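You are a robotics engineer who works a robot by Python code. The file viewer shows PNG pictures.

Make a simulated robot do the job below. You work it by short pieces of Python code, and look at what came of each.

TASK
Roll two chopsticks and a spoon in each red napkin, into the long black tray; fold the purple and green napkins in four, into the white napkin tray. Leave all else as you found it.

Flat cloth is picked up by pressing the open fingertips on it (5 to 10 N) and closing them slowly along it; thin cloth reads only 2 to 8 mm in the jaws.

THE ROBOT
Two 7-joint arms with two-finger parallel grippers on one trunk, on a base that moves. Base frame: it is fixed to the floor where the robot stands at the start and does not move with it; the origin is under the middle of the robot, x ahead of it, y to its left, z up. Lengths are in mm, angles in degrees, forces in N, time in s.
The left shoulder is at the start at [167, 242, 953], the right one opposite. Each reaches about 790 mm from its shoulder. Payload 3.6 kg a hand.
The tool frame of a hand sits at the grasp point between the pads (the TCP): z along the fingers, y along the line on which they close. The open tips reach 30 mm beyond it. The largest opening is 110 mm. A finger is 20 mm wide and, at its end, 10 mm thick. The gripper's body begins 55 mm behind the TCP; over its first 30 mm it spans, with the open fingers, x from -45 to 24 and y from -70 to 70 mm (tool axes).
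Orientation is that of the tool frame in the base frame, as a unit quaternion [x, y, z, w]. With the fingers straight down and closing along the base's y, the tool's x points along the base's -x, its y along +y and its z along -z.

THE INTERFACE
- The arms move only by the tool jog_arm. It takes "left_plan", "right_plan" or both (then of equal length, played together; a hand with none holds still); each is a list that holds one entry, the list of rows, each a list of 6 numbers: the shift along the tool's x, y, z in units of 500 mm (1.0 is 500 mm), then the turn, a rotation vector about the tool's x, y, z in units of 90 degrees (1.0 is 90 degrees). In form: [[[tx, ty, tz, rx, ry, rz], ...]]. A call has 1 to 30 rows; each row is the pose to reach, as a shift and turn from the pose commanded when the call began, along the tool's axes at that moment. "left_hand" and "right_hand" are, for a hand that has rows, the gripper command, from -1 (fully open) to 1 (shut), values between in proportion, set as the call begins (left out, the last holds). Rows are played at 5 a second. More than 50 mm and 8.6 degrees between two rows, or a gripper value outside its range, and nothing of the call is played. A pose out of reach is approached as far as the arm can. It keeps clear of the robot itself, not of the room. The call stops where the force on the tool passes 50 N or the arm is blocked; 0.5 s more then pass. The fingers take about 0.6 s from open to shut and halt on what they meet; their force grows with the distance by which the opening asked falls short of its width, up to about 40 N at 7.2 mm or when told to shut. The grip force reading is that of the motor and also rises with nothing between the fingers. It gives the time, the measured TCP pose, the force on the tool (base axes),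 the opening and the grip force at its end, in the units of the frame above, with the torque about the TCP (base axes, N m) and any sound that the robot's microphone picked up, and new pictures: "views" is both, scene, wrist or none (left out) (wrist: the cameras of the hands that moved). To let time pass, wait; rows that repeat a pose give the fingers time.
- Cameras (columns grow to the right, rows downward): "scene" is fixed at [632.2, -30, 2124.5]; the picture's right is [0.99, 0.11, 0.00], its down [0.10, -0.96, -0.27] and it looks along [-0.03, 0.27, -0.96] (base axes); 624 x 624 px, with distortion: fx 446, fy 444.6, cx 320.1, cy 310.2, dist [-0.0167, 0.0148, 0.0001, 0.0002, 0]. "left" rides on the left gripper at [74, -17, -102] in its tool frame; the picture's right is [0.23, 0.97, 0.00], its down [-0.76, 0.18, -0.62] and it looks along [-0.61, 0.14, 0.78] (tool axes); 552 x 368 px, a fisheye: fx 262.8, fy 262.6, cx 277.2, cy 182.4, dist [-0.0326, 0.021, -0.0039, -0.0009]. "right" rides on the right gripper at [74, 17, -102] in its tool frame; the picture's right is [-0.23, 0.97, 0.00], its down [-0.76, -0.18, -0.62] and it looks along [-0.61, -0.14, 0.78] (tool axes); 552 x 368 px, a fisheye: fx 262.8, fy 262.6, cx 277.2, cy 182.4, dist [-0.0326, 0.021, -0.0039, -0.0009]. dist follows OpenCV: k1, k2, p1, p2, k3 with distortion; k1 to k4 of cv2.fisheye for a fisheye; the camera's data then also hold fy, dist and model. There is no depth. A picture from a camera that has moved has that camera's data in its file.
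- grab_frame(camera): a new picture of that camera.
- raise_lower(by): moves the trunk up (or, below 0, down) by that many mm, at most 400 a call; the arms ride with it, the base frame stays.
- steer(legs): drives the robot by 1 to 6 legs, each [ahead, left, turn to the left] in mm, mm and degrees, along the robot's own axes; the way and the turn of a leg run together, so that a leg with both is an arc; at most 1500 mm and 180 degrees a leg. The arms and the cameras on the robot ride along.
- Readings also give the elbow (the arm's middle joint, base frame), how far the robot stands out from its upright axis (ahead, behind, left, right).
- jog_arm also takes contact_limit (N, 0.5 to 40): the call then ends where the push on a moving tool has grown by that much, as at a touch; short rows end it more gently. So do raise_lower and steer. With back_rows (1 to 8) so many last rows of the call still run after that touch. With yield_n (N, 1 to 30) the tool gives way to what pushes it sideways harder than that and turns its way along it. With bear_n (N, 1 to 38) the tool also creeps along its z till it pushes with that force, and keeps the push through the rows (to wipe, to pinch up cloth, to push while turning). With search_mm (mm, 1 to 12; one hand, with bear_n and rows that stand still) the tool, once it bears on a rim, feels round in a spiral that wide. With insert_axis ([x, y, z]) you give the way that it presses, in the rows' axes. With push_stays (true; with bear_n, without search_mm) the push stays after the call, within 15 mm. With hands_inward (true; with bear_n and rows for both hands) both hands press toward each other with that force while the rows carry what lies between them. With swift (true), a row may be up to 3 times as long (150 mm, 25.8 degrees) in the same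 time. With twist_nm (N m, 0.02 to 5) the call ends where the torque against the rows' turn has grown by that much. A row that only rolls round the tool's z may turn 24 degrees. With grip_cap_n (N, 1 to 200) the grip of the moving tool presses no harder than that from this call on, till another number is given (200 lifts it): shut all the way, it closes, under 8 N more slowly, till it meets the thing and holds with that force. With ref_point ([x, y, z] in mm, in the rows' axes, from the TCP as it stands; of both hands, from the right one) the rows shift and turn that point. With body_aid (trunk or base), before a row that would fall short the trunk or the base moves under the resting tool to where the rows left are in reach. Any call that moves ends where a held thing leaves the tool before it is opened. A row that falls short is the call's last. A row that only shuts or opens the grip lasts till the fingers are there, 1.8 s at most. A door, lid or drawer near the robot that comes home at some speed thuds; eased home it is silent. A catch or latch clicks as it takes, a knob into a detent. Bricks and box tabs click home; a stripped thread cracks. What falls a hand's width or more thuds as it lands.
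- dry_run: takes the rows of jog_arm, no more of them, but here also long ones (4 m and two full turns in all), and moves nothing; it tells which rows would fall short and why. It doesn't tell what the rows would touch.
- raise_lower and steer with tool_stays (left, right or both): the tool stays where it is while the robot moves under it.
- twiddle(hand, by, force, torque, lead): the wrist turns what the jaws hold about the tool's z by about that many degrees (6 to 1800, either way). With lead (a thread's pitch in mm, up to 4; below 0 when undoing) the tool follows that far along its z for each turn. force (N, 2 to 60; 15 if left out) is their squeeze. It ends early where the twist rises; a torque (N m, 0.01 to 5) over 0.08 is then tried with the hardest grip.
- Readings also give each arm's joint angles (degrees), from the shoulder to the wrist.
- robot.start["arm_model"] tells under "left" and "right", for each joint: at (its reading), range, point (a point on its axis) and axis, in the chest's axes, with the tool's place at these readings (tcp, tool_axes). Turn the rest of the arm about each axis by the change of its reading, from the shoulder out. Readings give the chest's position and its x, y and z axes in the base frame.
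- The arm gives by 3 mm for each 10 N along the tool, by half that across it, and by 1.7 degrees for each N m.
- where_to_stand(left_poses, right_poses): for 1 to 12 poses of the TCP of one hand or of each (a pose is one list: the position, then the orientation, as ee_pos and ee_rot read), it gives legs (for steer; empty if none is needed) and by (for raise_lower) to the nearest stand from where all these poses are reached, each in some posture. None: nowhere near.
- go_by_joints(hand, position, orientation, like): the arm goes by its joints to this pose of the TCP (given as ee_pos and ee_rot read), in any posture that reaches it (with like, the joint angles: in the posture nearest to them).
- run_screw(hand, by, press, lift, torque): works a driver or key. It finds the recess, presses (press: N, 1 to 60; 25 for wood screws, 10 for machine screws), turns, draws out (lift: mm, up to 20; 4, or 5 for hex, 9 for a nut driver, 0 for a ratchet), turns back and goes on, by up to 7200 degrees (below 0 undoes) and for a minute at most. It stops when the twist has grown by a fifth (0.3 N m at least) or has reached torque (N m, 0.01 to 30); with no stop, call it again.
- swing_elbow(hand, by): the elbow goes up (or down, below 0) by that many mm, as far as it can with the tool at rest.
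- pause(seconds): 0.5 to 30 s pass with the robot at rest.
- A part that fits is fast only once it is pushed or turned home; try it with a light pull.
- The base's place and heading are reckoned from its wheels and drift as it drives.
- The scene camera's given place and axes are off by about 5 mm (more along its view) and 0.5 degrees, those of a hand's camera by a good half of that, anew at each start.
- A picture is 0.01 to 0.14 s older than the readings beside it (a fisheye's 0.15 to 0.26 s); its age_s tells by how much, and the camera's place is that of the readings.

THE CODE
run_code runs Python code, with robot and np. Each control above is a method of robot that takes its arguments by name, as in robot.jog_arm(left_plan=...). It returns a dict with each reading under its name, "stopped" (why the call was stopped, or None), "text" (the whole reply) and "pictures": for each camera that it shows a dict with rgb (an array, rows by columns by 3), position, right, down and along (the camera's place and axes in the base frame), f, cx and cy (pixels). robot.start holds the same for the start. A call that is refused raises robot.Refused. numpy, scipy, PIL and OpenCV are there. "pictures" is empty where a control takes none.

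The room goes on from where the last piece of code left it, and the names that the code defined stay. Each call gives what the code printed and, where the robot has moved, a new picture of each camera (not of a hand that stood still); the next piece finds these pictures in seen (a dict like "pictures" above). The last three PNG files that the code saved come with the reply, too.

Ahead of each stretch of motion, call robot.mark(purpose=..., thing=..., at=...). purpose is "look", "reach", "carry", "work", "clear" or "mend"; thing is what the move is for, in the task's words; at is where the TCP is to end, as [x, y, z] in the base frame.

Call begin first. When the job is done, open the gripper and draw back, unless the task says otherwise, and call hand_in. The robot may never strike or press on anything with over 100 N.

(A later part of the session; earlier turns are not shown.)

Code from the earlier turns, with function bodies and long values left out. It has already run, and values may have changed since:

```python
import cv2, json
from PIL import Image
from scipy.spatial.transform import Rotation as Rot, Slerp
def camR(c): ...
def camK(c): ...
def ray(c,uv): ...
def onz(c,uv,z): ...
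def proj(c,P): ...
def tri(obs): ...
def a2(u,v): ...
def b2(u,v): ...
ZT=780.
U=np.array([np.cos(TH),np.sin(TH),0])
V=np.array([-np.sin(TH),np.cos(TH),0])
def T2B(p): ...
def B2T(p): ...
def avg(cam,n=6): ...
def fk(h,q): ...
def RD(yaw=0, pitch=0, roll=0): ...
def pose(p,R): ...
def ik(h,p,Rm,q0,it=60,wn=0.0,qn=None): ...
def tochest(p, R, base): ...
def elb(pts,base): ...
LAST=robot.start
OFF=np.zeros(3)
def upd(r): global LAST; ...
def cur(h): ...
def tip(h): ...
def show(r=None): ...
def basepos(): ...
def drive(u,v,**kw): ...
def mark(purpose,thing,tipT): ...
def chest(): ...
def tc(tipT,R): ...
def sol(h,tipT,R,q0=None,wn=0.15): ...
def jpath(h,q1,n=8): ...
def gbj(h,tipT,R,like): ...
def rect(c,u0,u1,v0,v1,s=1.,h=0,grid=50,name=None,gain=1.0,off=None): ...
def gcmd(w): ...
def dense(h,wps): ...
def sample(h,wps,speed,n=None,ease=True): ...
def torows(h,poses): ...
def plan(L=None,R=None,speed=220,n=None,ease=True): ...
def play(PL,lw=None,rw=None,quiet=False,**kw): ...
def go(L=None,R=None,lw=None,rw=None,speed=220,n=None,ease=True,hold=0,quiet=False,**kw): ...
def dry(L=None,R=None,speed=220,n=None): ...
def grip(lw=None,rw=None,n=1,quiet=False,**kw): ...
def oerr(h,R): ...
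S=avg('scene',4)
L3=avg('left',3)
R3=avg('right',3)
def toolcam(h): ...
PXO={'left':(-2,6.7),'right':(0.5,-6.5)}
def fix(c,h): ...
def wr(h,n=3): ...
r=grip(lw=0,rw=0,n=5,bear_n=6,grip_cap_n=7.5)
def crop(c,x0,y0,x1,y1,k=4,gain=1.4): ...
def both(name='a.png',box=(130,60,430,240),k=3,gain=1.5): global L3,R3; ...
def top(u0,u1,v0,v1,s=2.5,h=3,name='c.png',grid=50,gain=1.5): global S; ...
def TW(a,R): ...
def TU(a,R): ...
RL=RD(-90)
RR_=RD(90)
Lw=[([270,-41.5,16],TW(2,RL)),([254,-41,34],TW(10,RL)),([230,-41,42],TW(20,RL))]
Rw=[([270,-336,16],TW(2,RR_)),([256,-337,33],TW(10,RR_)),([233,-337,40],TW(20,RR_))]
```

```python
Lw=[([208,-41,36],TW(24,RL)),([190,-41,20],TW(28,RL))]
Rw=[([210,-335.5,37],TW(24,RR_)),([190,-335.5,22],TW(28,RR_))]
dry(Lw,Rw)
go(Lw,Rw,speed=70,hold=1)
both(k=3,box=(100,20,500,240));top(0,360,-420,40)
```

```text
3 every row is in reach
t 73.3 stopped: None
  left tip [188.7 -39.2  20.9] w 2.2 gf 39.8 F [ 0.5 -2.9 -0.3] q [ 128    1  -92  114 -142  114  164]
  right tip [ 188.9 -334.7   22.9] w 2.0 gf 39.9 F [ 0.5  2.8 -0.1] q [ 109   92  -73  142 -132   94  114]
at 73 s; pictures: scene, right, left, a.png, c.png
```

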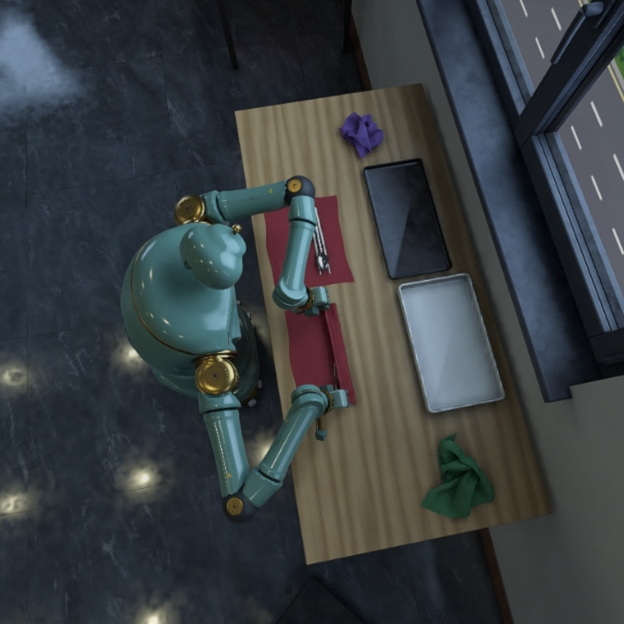

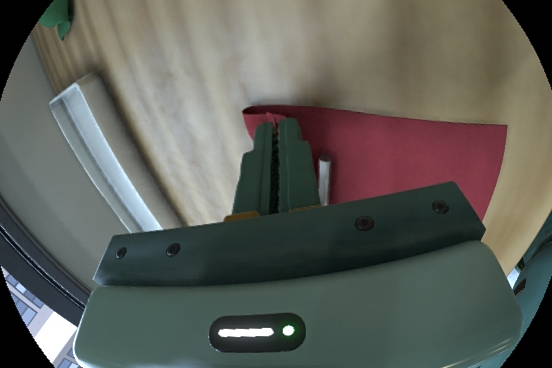

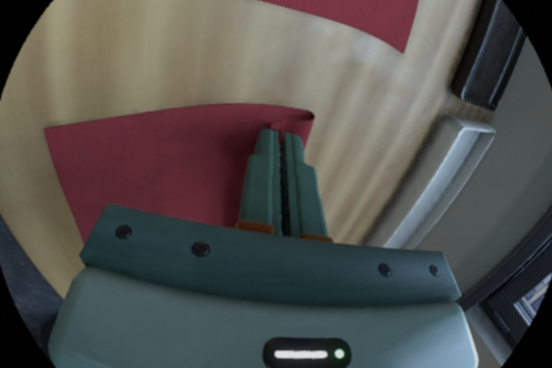

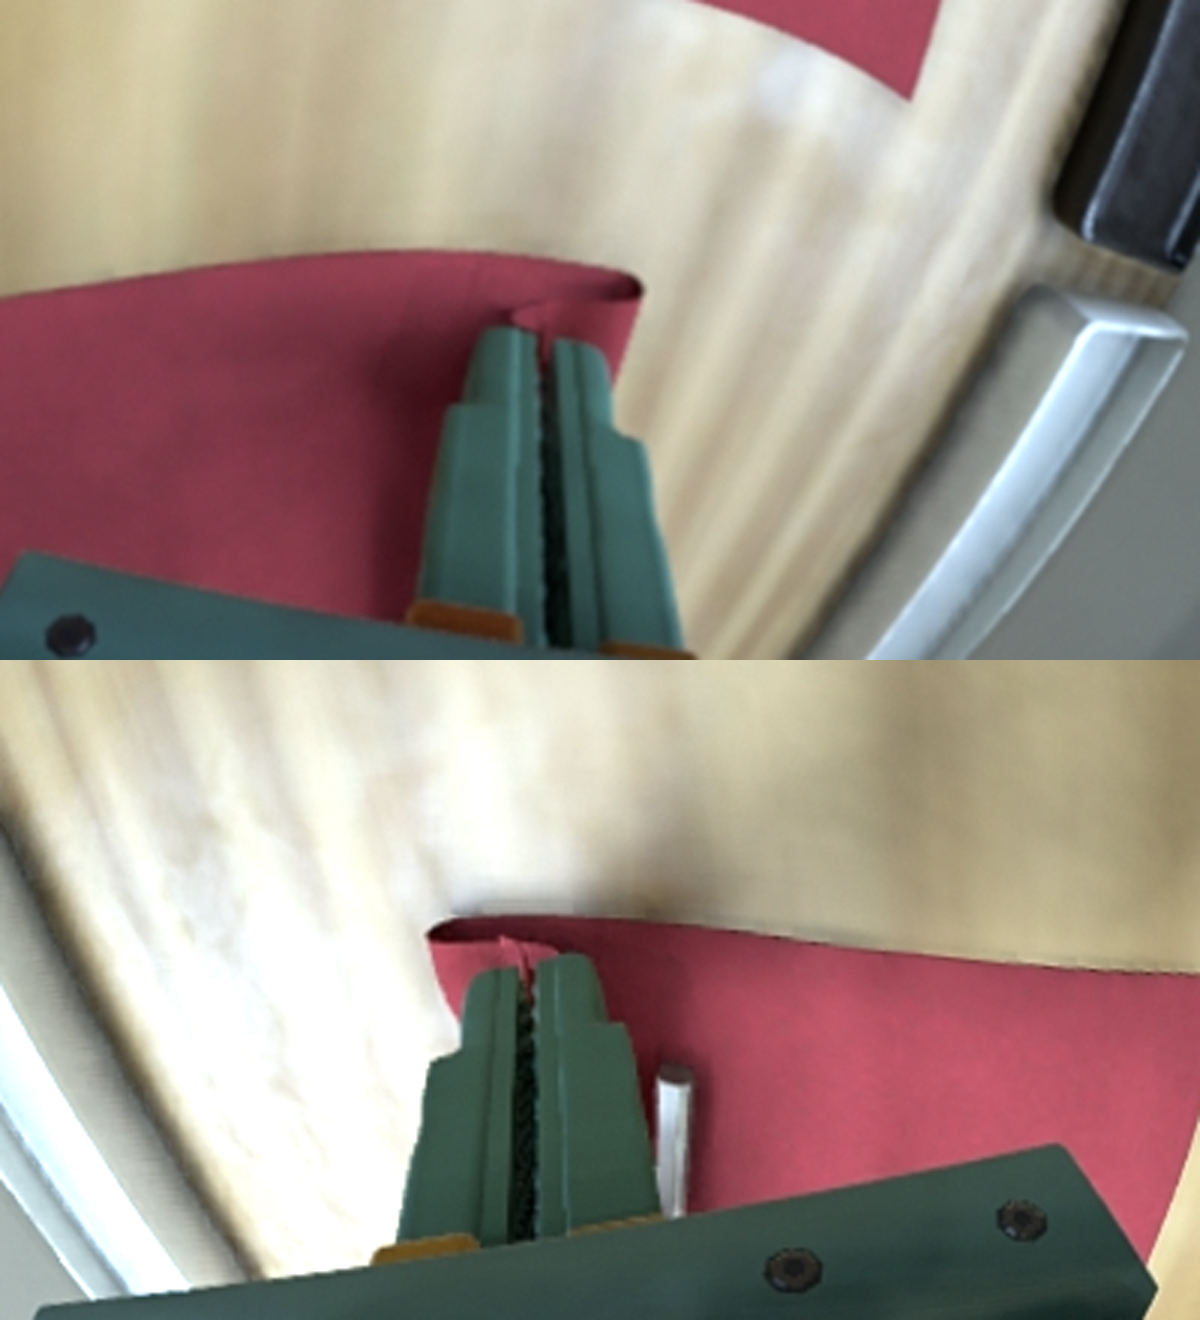

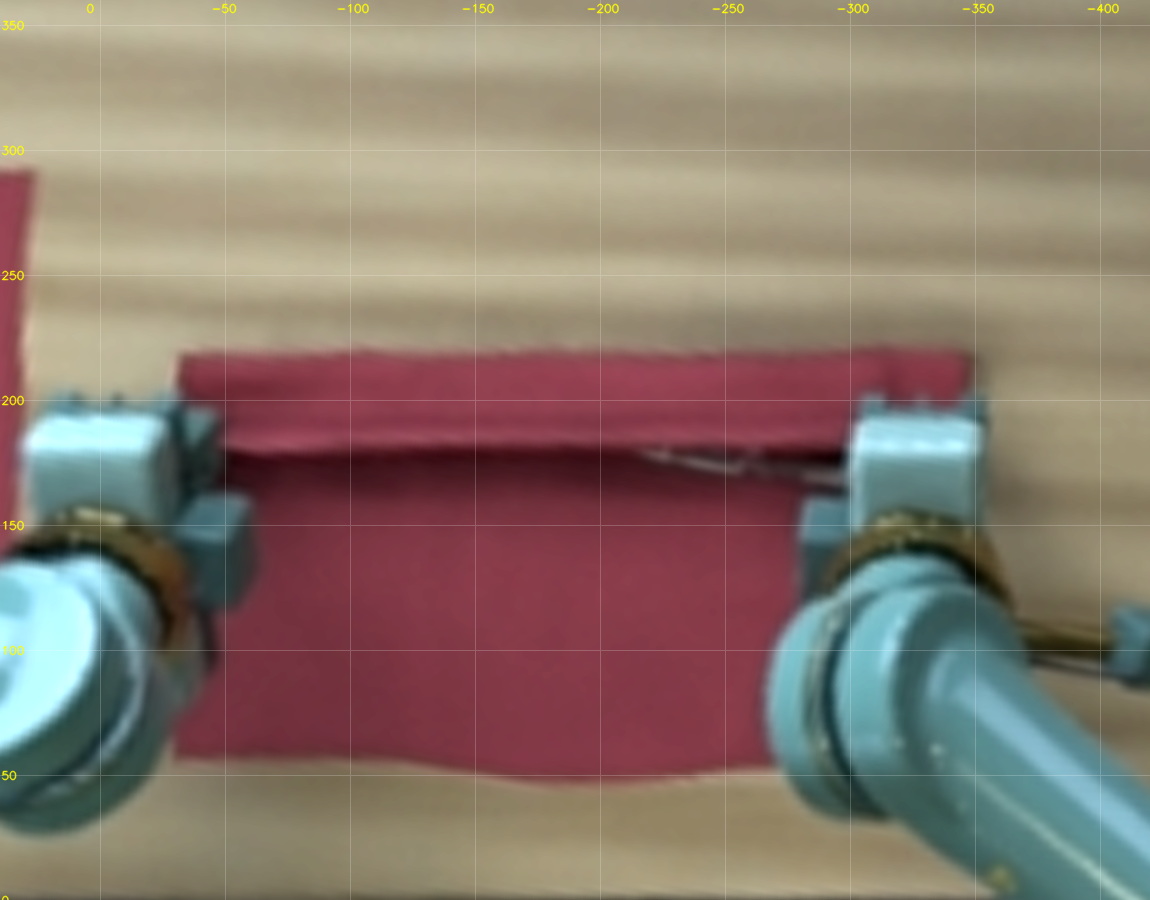

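```python
mark('clear','red napkin',[165,-335,55])
go(L=[([184,-41,15],TW(27,RL))],R=[([184,-335.5,16],TW(27,RR_))],speed=50,quiet=True)
grip(lw=24,rw=24,n=2,quiet=True)
both(k=3,box=(100,20,500,240),name='b.png')
go(L=[([174,-39,35],TW(22,RL)),([160,-38,60],TW(10,RL))],R=[([174,-337,36],TW(22,RR_)),([160,-338,60],TW(10,RR_))],speed=90,hold=1)
both(k=3,box=(100,20,500,240));top(0,360,-420,40)
```

```text
t 76.8 stopped: None
  left tip [161.6 -37.9  61.7] w 24.1 gf 0.0 F [ 0.7 -0.1 -0.4] q [ 128    3  -82  106 -125  119  152]
  right tip [ 158.9 -338.3   57.2] w 23.7 gf 0.2 F [-0.4 -0.6  0.5] q [ 115   83  -67  132 -126  125   96]
at 77 s; pictures: scene, right, left, b.png, a.png, c.png
```

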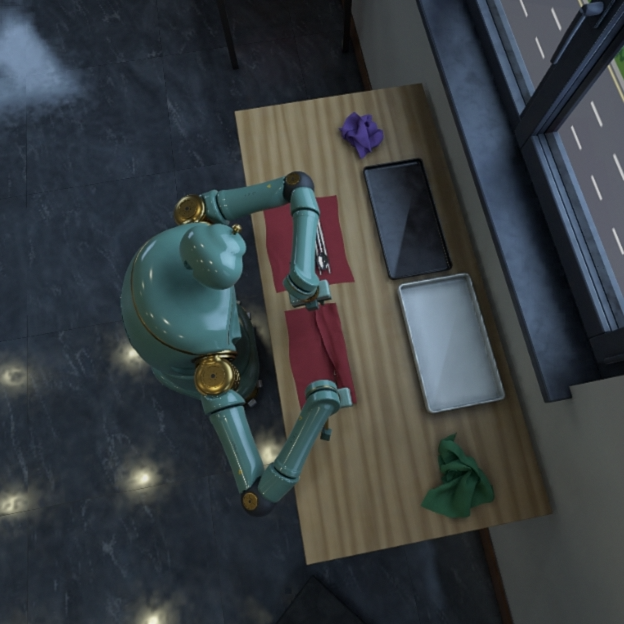

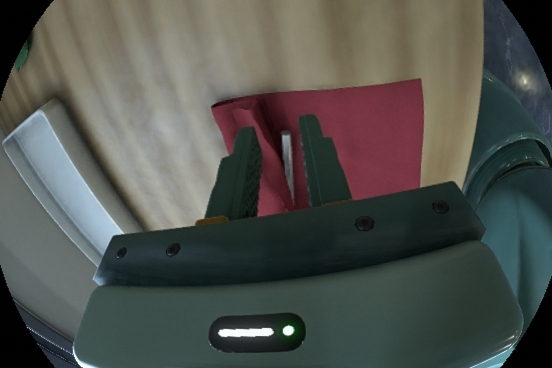

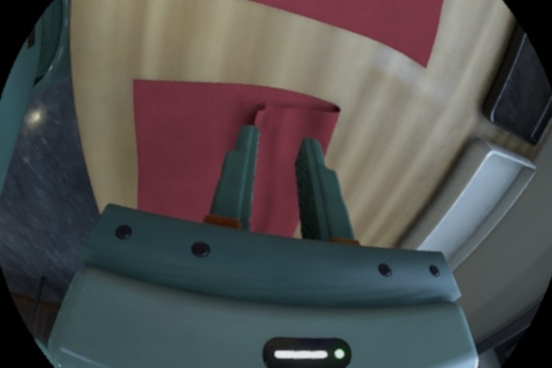

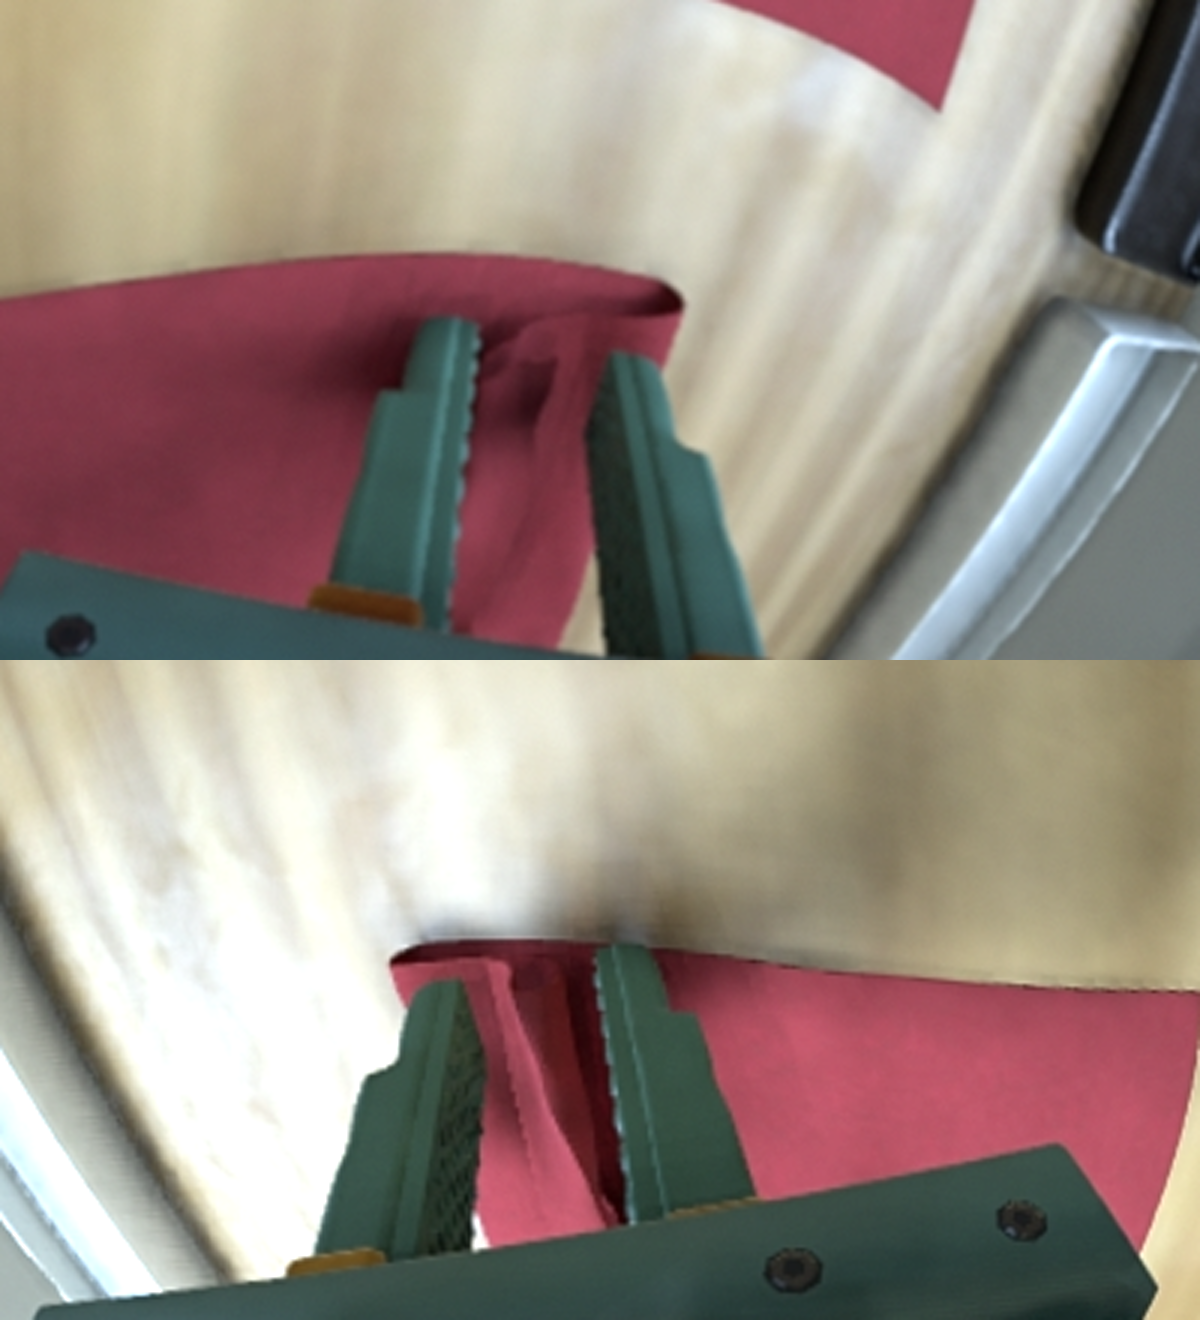

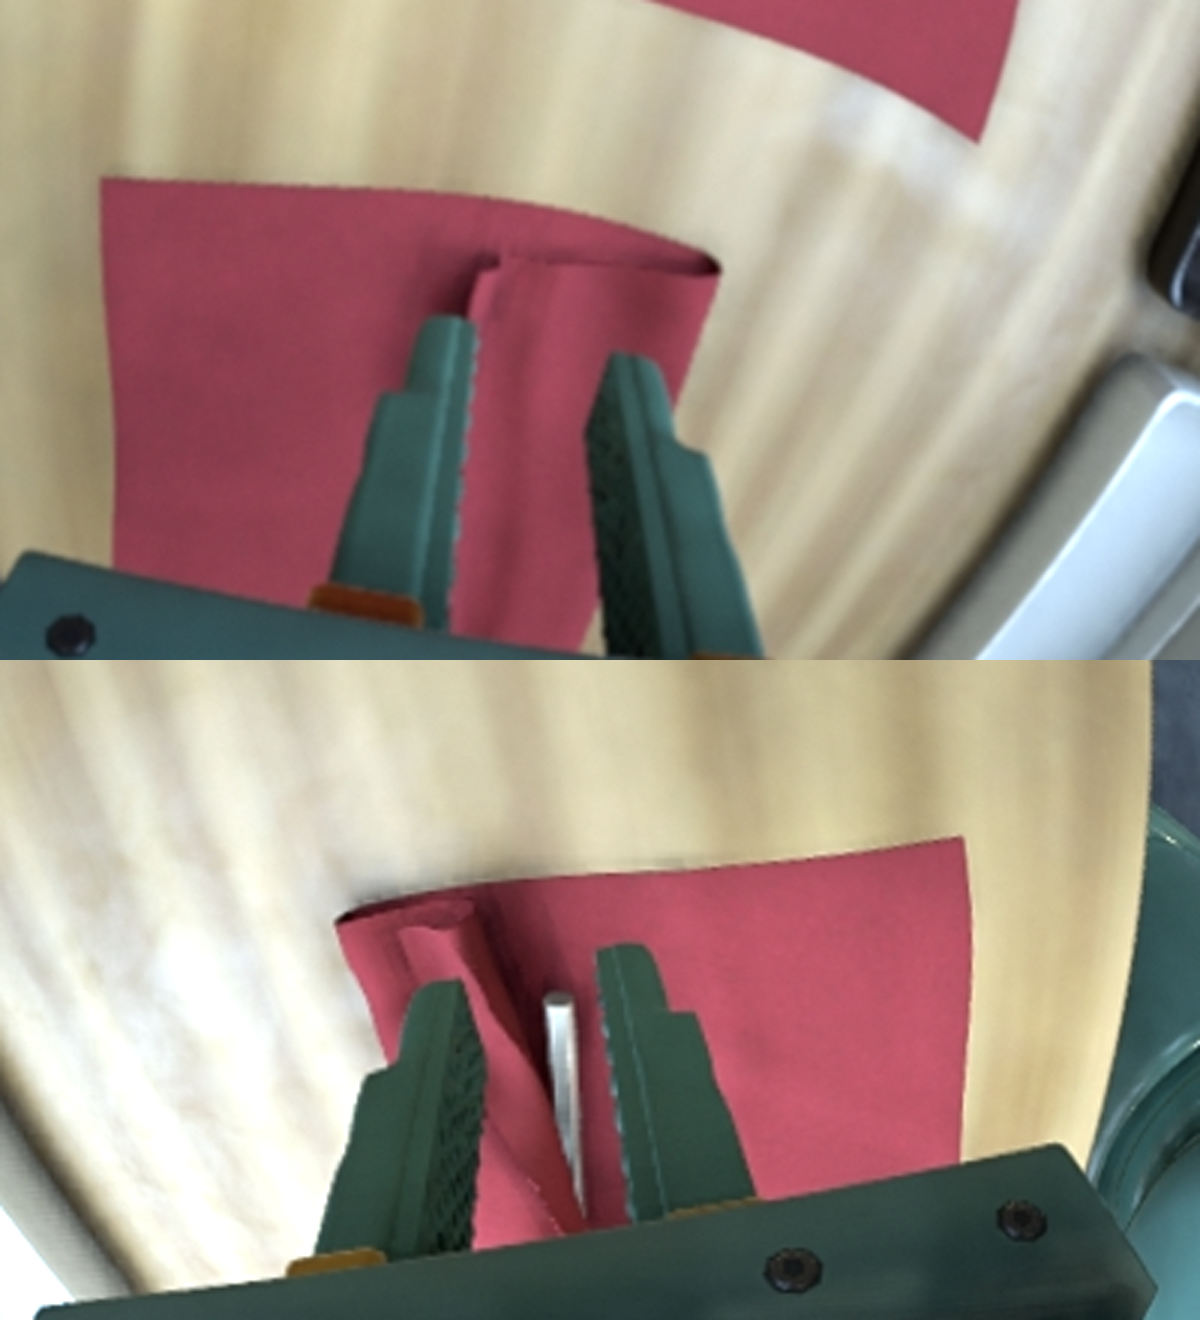

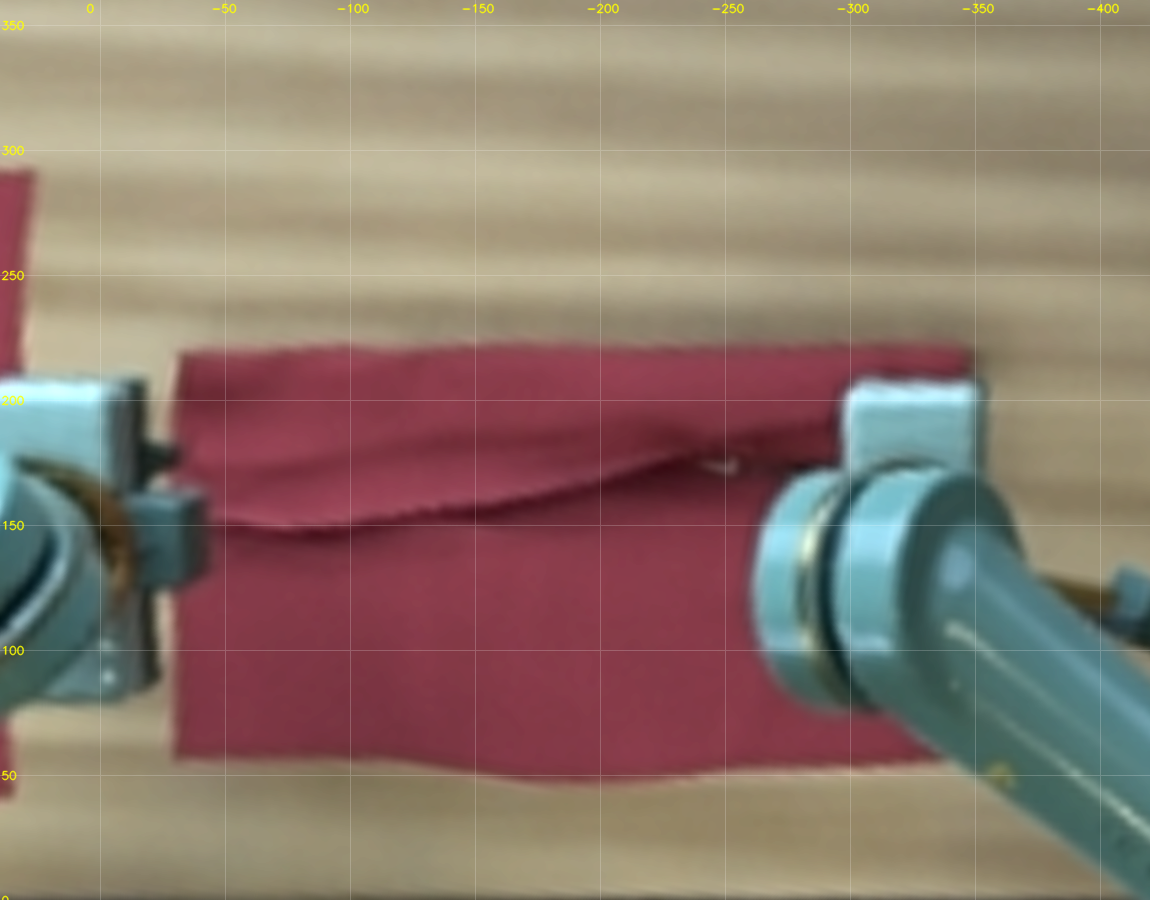

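```python
def px(c,uv,h=0): return B2T(onz(c,uv,ZT+h))+c.get('off',np.zeros(3))
print(px(L3,(133.5,79),1),px(R3,(420.5,79),1))
Lw=[([100,-39,40],TW(3,RL)),([78,-40,14],RL)]
Rw=[([100,-336,40],TW(3,RR_)),([78,-335,14],RR_)]
for h,w in(('left',Lw),('right',Rw)): print(sol(h,*w[-1],q0=LAST[h+'_joint angles']))
dry(Lw,Rw)
mark('reach','red napkin',[78,-335,1])
go(Lw,Rw,lw=24,rw=24,speed=150,hold=1)
L3=wr('left');R3=wr('right')
Image.fromarray(np.hstack([rect(L3,20,240,-120,10,4,h=1,grid=20,gain=1.3),rect(R3,20,240,-390,-260,4,h=1,grid=20,gain=1.3)])).save('a.png')
```

```text
[ 61.2 -24.4   1. ] [  58.5 -345.5    1. ]
(array([ 118.7,    0.5,  -81.5,  114.4, -122.5,  118.2,  163.9]), np.float64(0.0), np.float64(0.0), array([167. , 233.3, 200.4]))
(array([  87.8,   93.1,  -48.4,  142. , -118.7,  121.2,  100.1]), np.float64(2.7), np.float64(0.6), array([-120.7, -540.5,  187.7]))
4 every row is in reach
t 78.7 stopped: None
  left tip [ 78.5 -39.4  12.4] w 24.1 gf 0.2 F [0.3 0.  0.4] q [ 118    1  -81  114 -123  119  163]
  right tip [  78.3 -332.7   15.7] w 23.7 gf 0.0 F [ 0.1  0.3 -0.3] q [ 110   92  -69  143 -120  124   99]
at 79 s; pictures: scene, right, left, a.png
```

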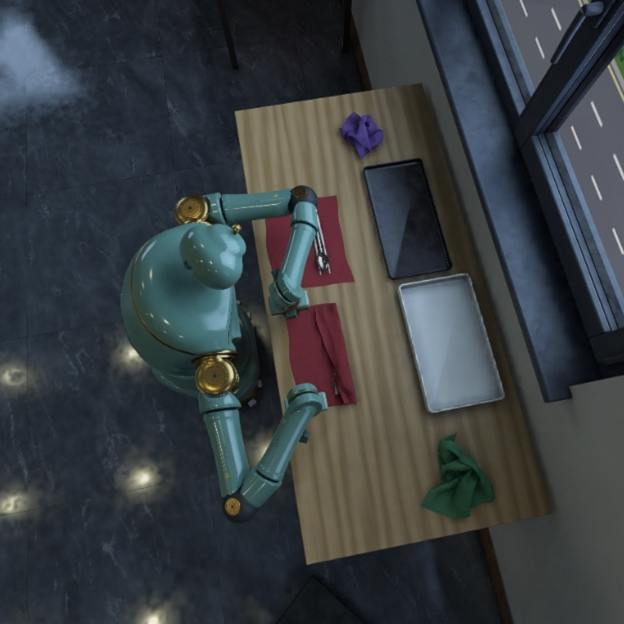

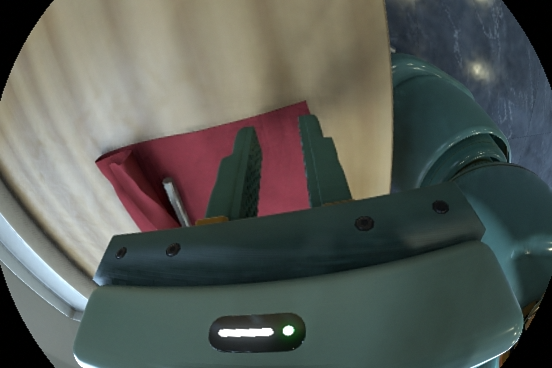

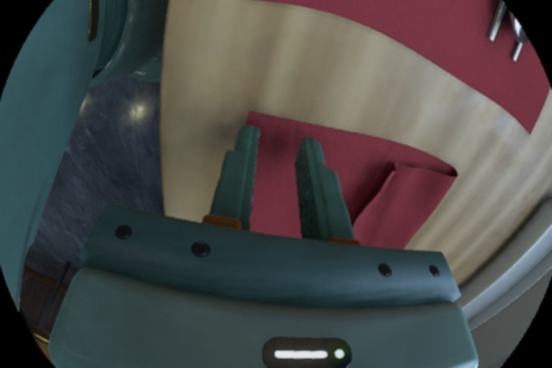

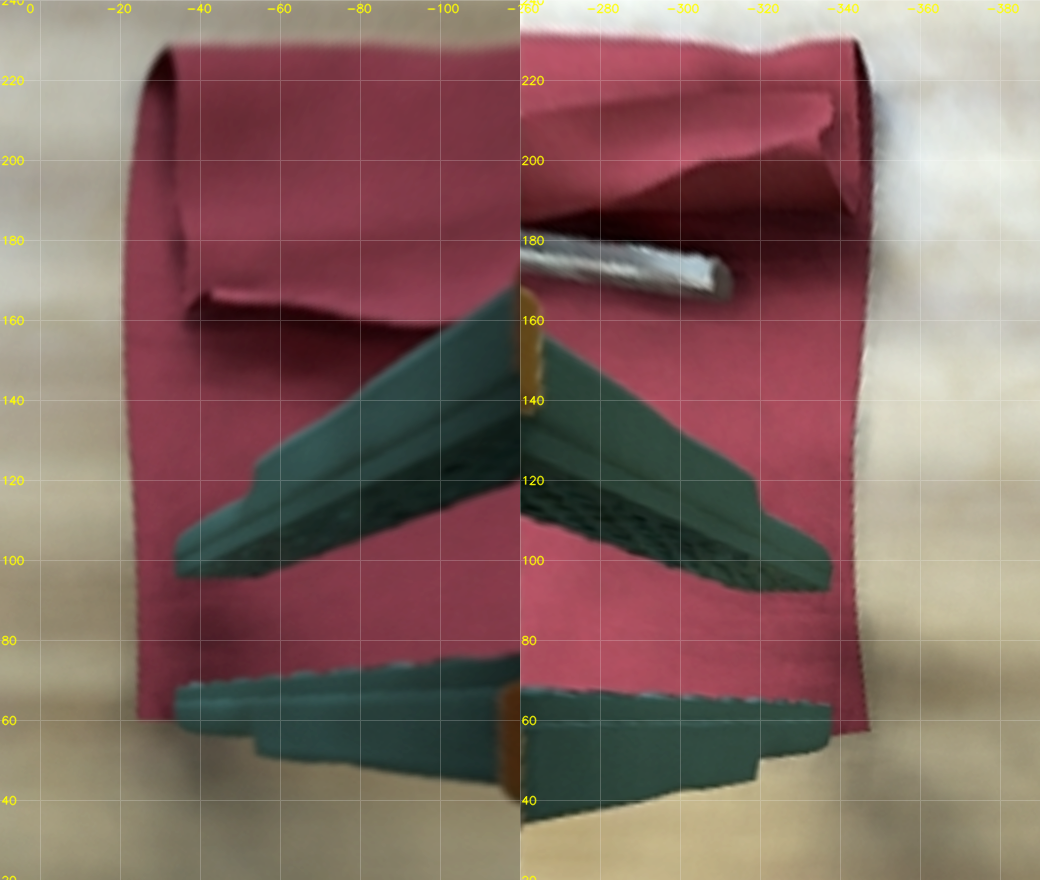

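```python
def pinch(L=None,R=None,w=24,press=6,speed=60):
    go(L=[L] if L else None,R=[R] if R else None,speed=speed,hold=1,quiet=True)
    grip(lw=w if L else None,rw=w if R else None,n=2,bear_n=press,quiet=True)
    return grip(lw=0 if L else None,rw=0 if R else None,n=3,bear_n=press,grip_cap_n=7.5)
pinch(([78,-37,2],RL),([77,-334,2],RR_))
a=tip('left');b=tip('right');print(a,b)
if LAST['left_width']>0.8 and LAST['right_width']>0.8:
    mark('work','red napkin',[170,-334,72])
    vl,vr=a[1]+.5,b[1]-.5
    Lw=[([86,vl,25],RL),([120,vl,60],TW(-4,RL)),([170,vl,74],TW(-10,RL))]
    Rw=[([85,vr,25],RR_),([120,vr,60],TW(-4,RR_)),([170,vr,74],TW(-10,RR_))]
    go(Lw,Rw,lw=0,rw=0,speed=110,grip_cap_n=35)
both(k=3,box=(60,20,500,240));top(0,360,-420,40)
```

```text
t 83.3 stopped: None
  left tip [ 77.8 -36.6   0.8] w 2.3 gf 9.9 F [ 0.1 -1.2  6. ] q [ 117    1  -82  116 -124  118  164]
  right tip [  78.9 -336.    -0.2] w 1.0 gf 27.1 F [-0.3 -0.3  7.1] q [ 107   93  -70  143 -121  120  101]
[ 77.8 -36.6   0.8] [  78.9 -336.    -0.2]
t 85.4 stopped: None
  left tip [169.9 -35.7  71.7] w 1.6 gf 40.1 F [ 0.5 -1.  -0.4] q [ 126    3  -82   88 -112  124  134]
  right tip [ 171.3 -334.    72.6] w 0.8 gf 39.8 F [ 0.4 -0.  -0.2] q [ 124   70  -80  112 -134  152   75]
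at 85 s; pictures: scene, right, left, a.png, c.png
```

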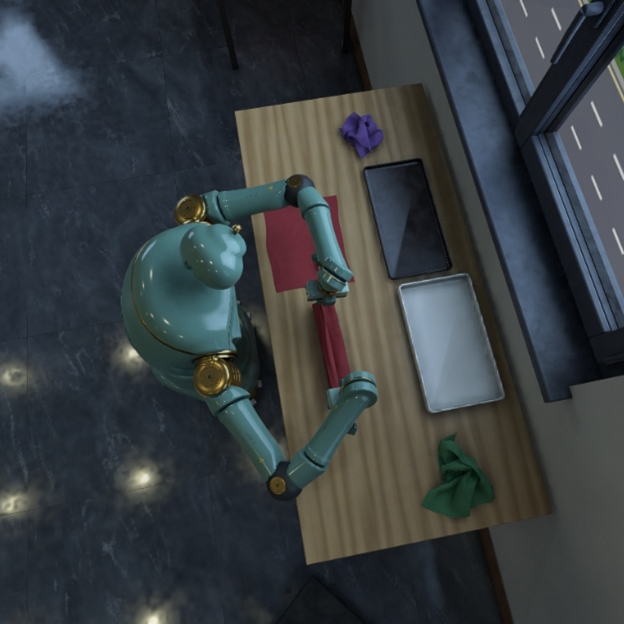

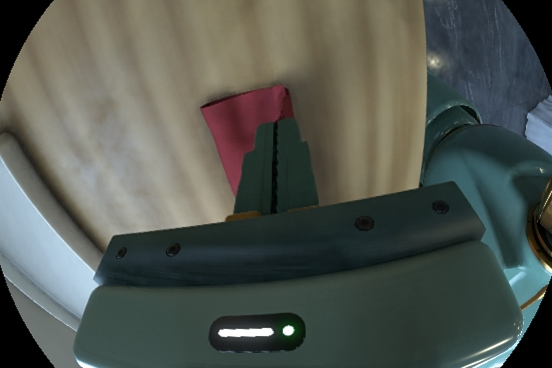

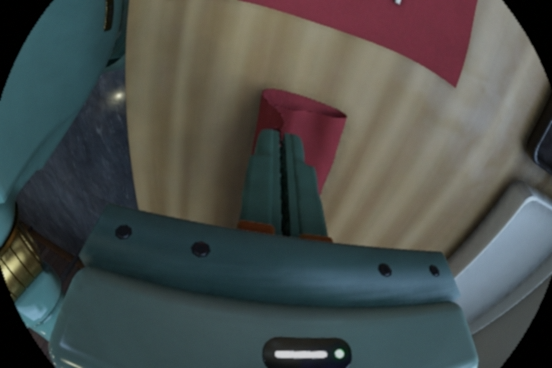

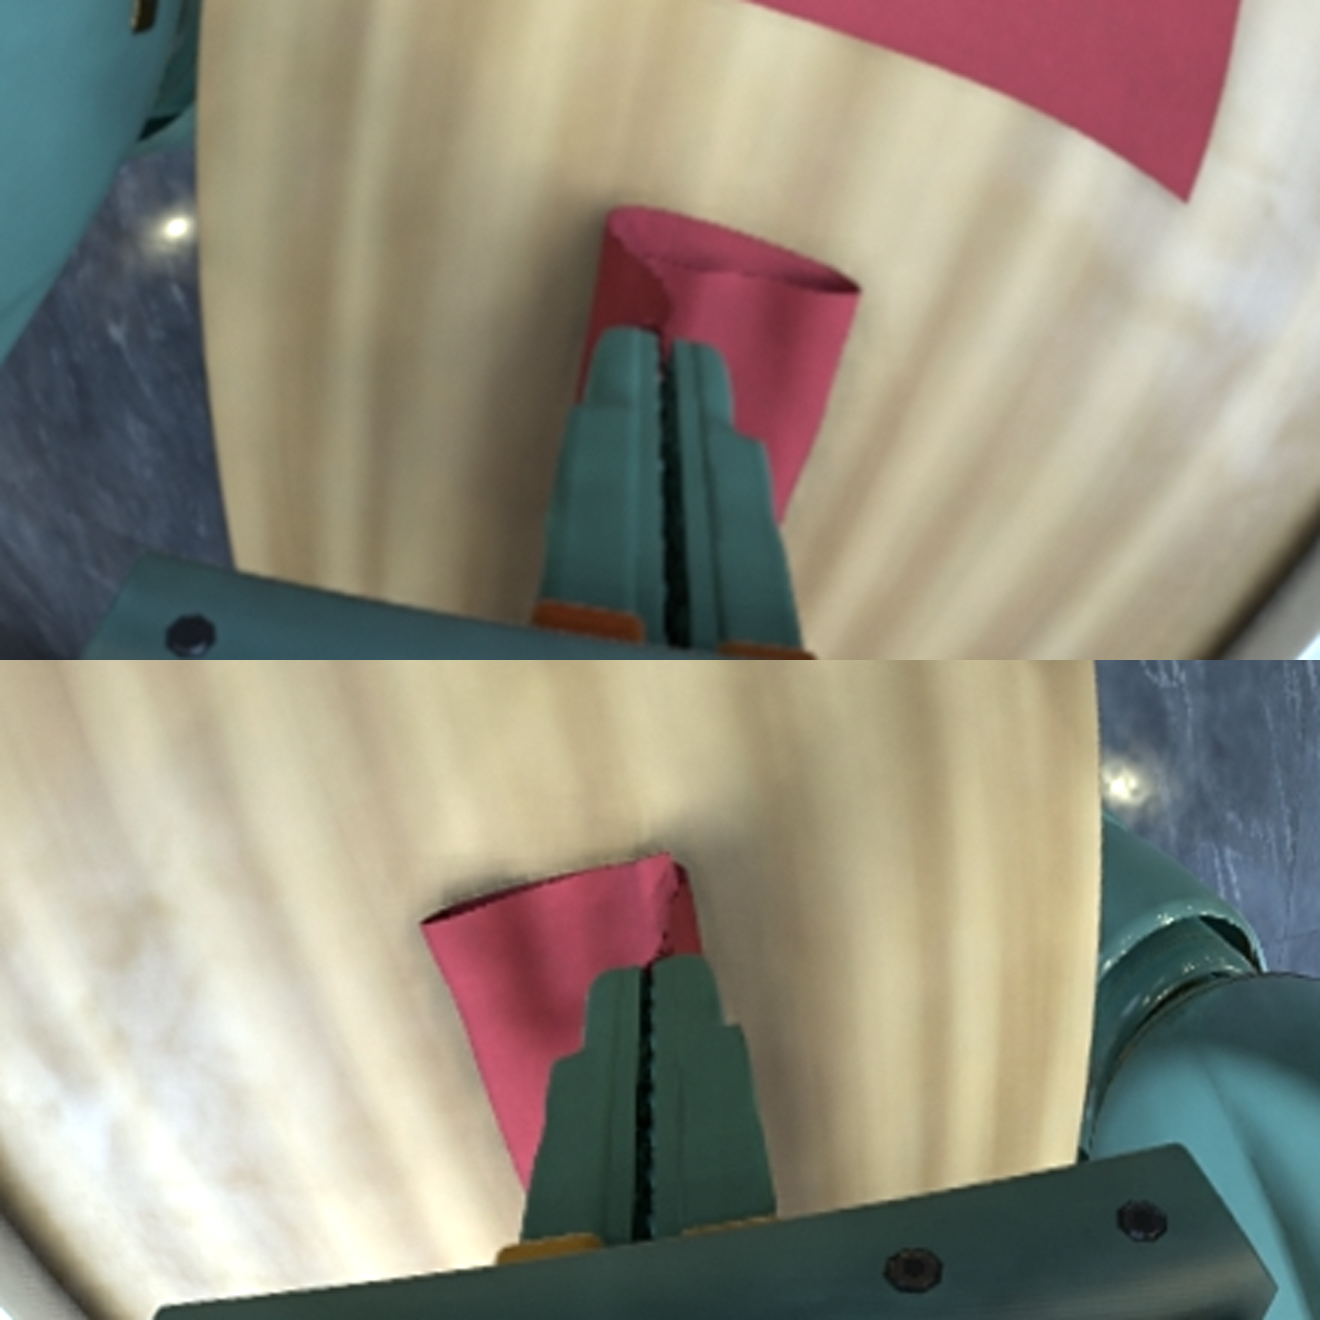

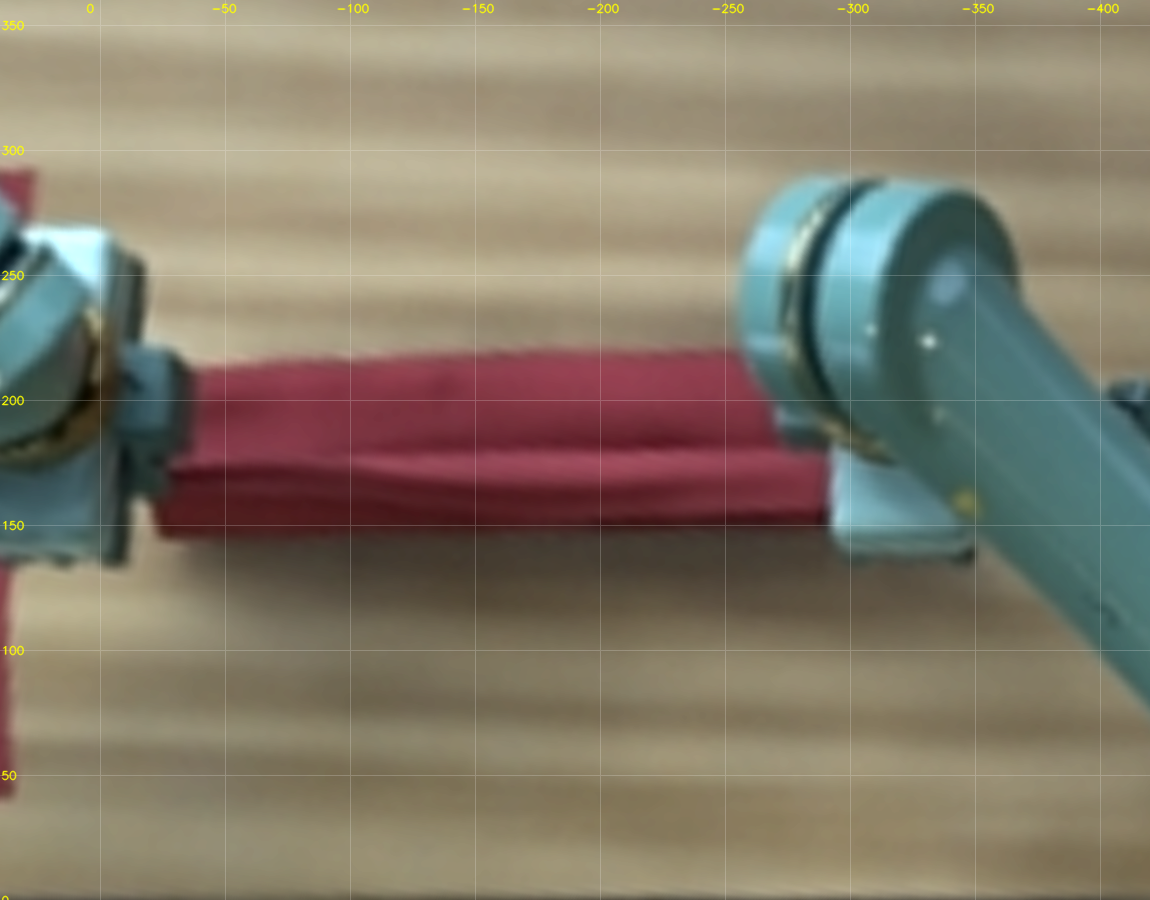

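```python
Lw=[([210,-35.5,58],TW(-13,RL)),([245,-35.5,30],TW(-15,RL))]
Rw=[([210,-335,58],TW(-13,RR_)),([245,-335,30],TW(-15,RR_))]
dry(Lw,Rw)
mark('work','red napkin',[245,-335,30])
go(Lw,Rw,speed=80)
both(k=3,box=(60,20,500,240));top(0,360,-420,40)
```

```text
4 every row is in reach
t 87.1 stopped: None
  left tip [245.9 -36.2  31.8] w 1.6 gf 39.3 F [-0.4 -1.3  0.3] q [ 124   -3  -90   64 -111  124  115]
  right tip [ 244.5 -336.2   31. ] w 0.8 gf 39.9 F [-0.1  1.6 -0.1] q [ 122   59  -88   92 -132  143   71]
at 88 s; pictures: scene, right, left, a.png, c.png
```

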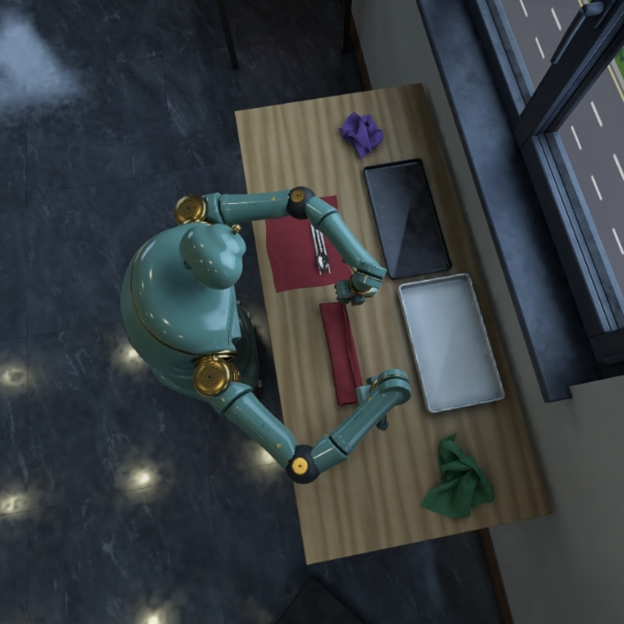

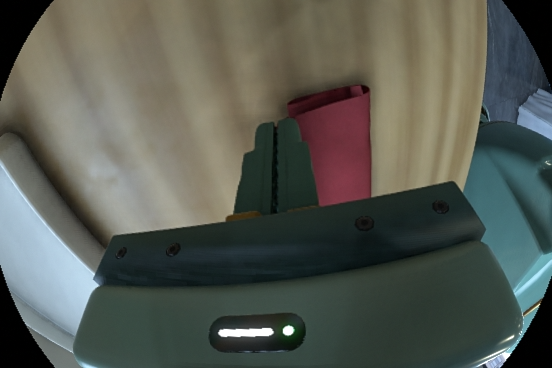

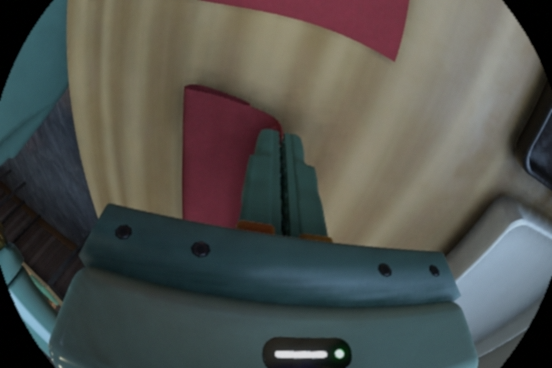

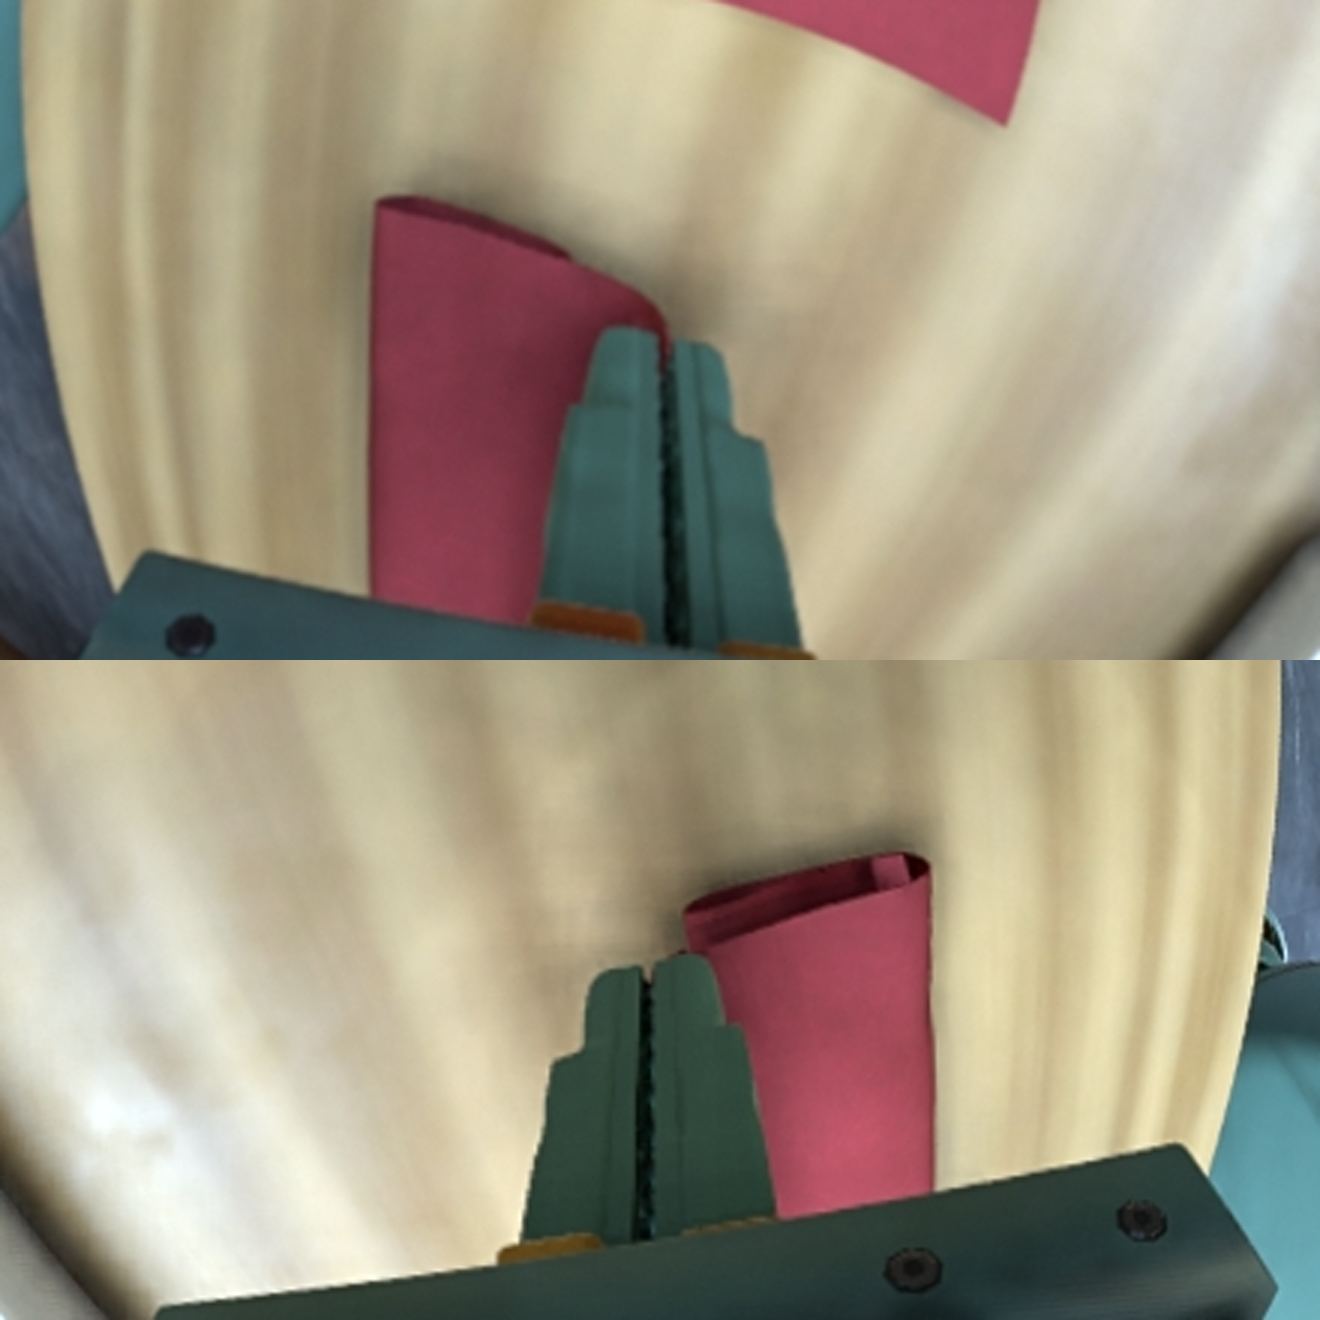

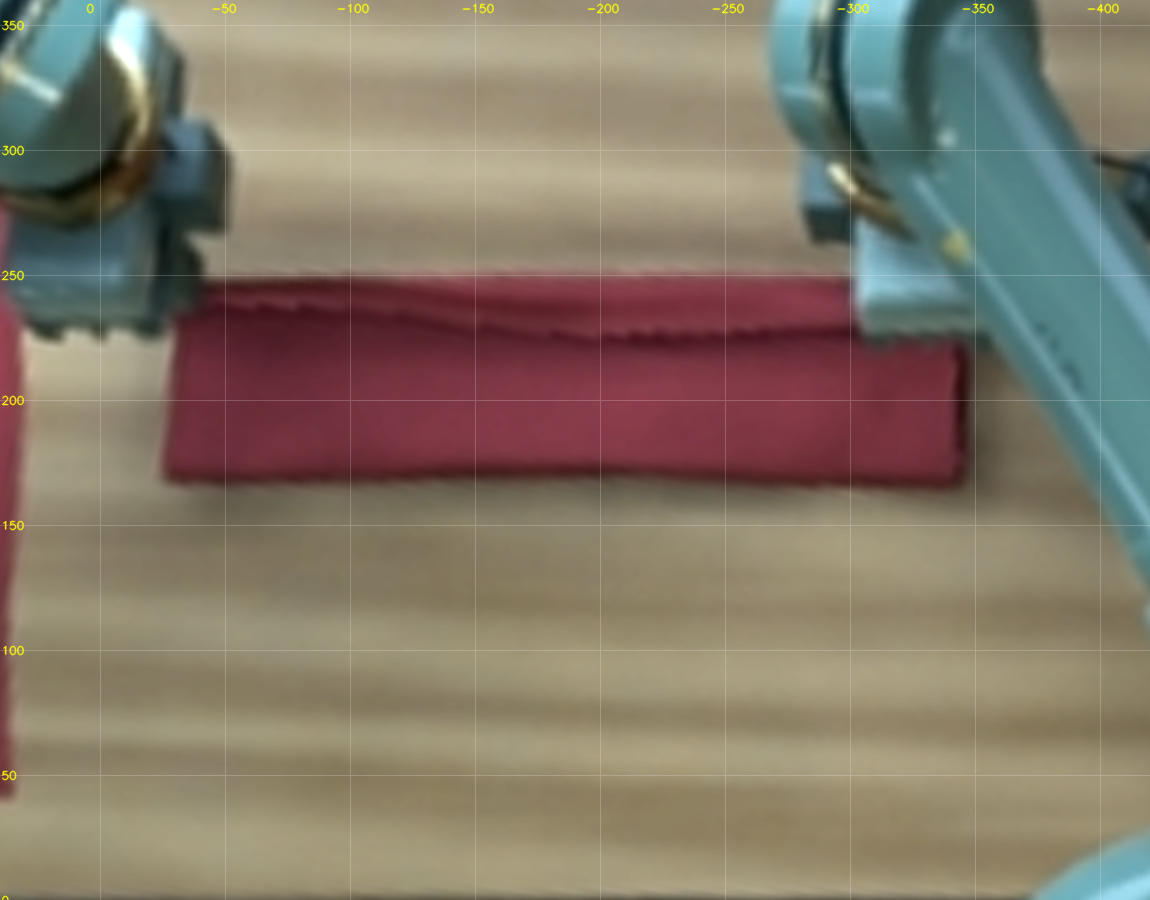

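```python
def farfold():
    pass
print(px(L3,(249,103),8),px(R3,(289,104),8))
Lw=[([270,-35.5,17],TW(-18,RL))]
Rw=[([270,-335,17],TW(-18,RR_))]
go(Lw,Rw,speed=50,hold=1)
both(k=3,box=(60,20,500,240));top(0,360,-420,40)
Image.fromarray(np.hstack([rect(L3,140,300,-120,10,4,h=8,grid=20,gain=1.5),rect(R3,140,300,-390,-260,4,h=8,grid=20,gain=1.5)])).save('b.png')
```

```text
[219.  -26.2   8. ] [ 226.5 -346.9    8. ]
t 89.5 stopped: None
  left tip [269.1 -35.   12.8] w 1.6 gf 40.3 F [ 0.9 -1.1  0. ] q [ 122   -7  -94   52 -110  125  105]
  right tip [ 269.8 -336.2   15.3] w 0.8 gf 40.2 F [-0.2  1.2  0.7] q [ 122   52  -92   82 -133  143   66]
at 90 s; pictures: scene, right, left, a.png, c.png, b.png
```

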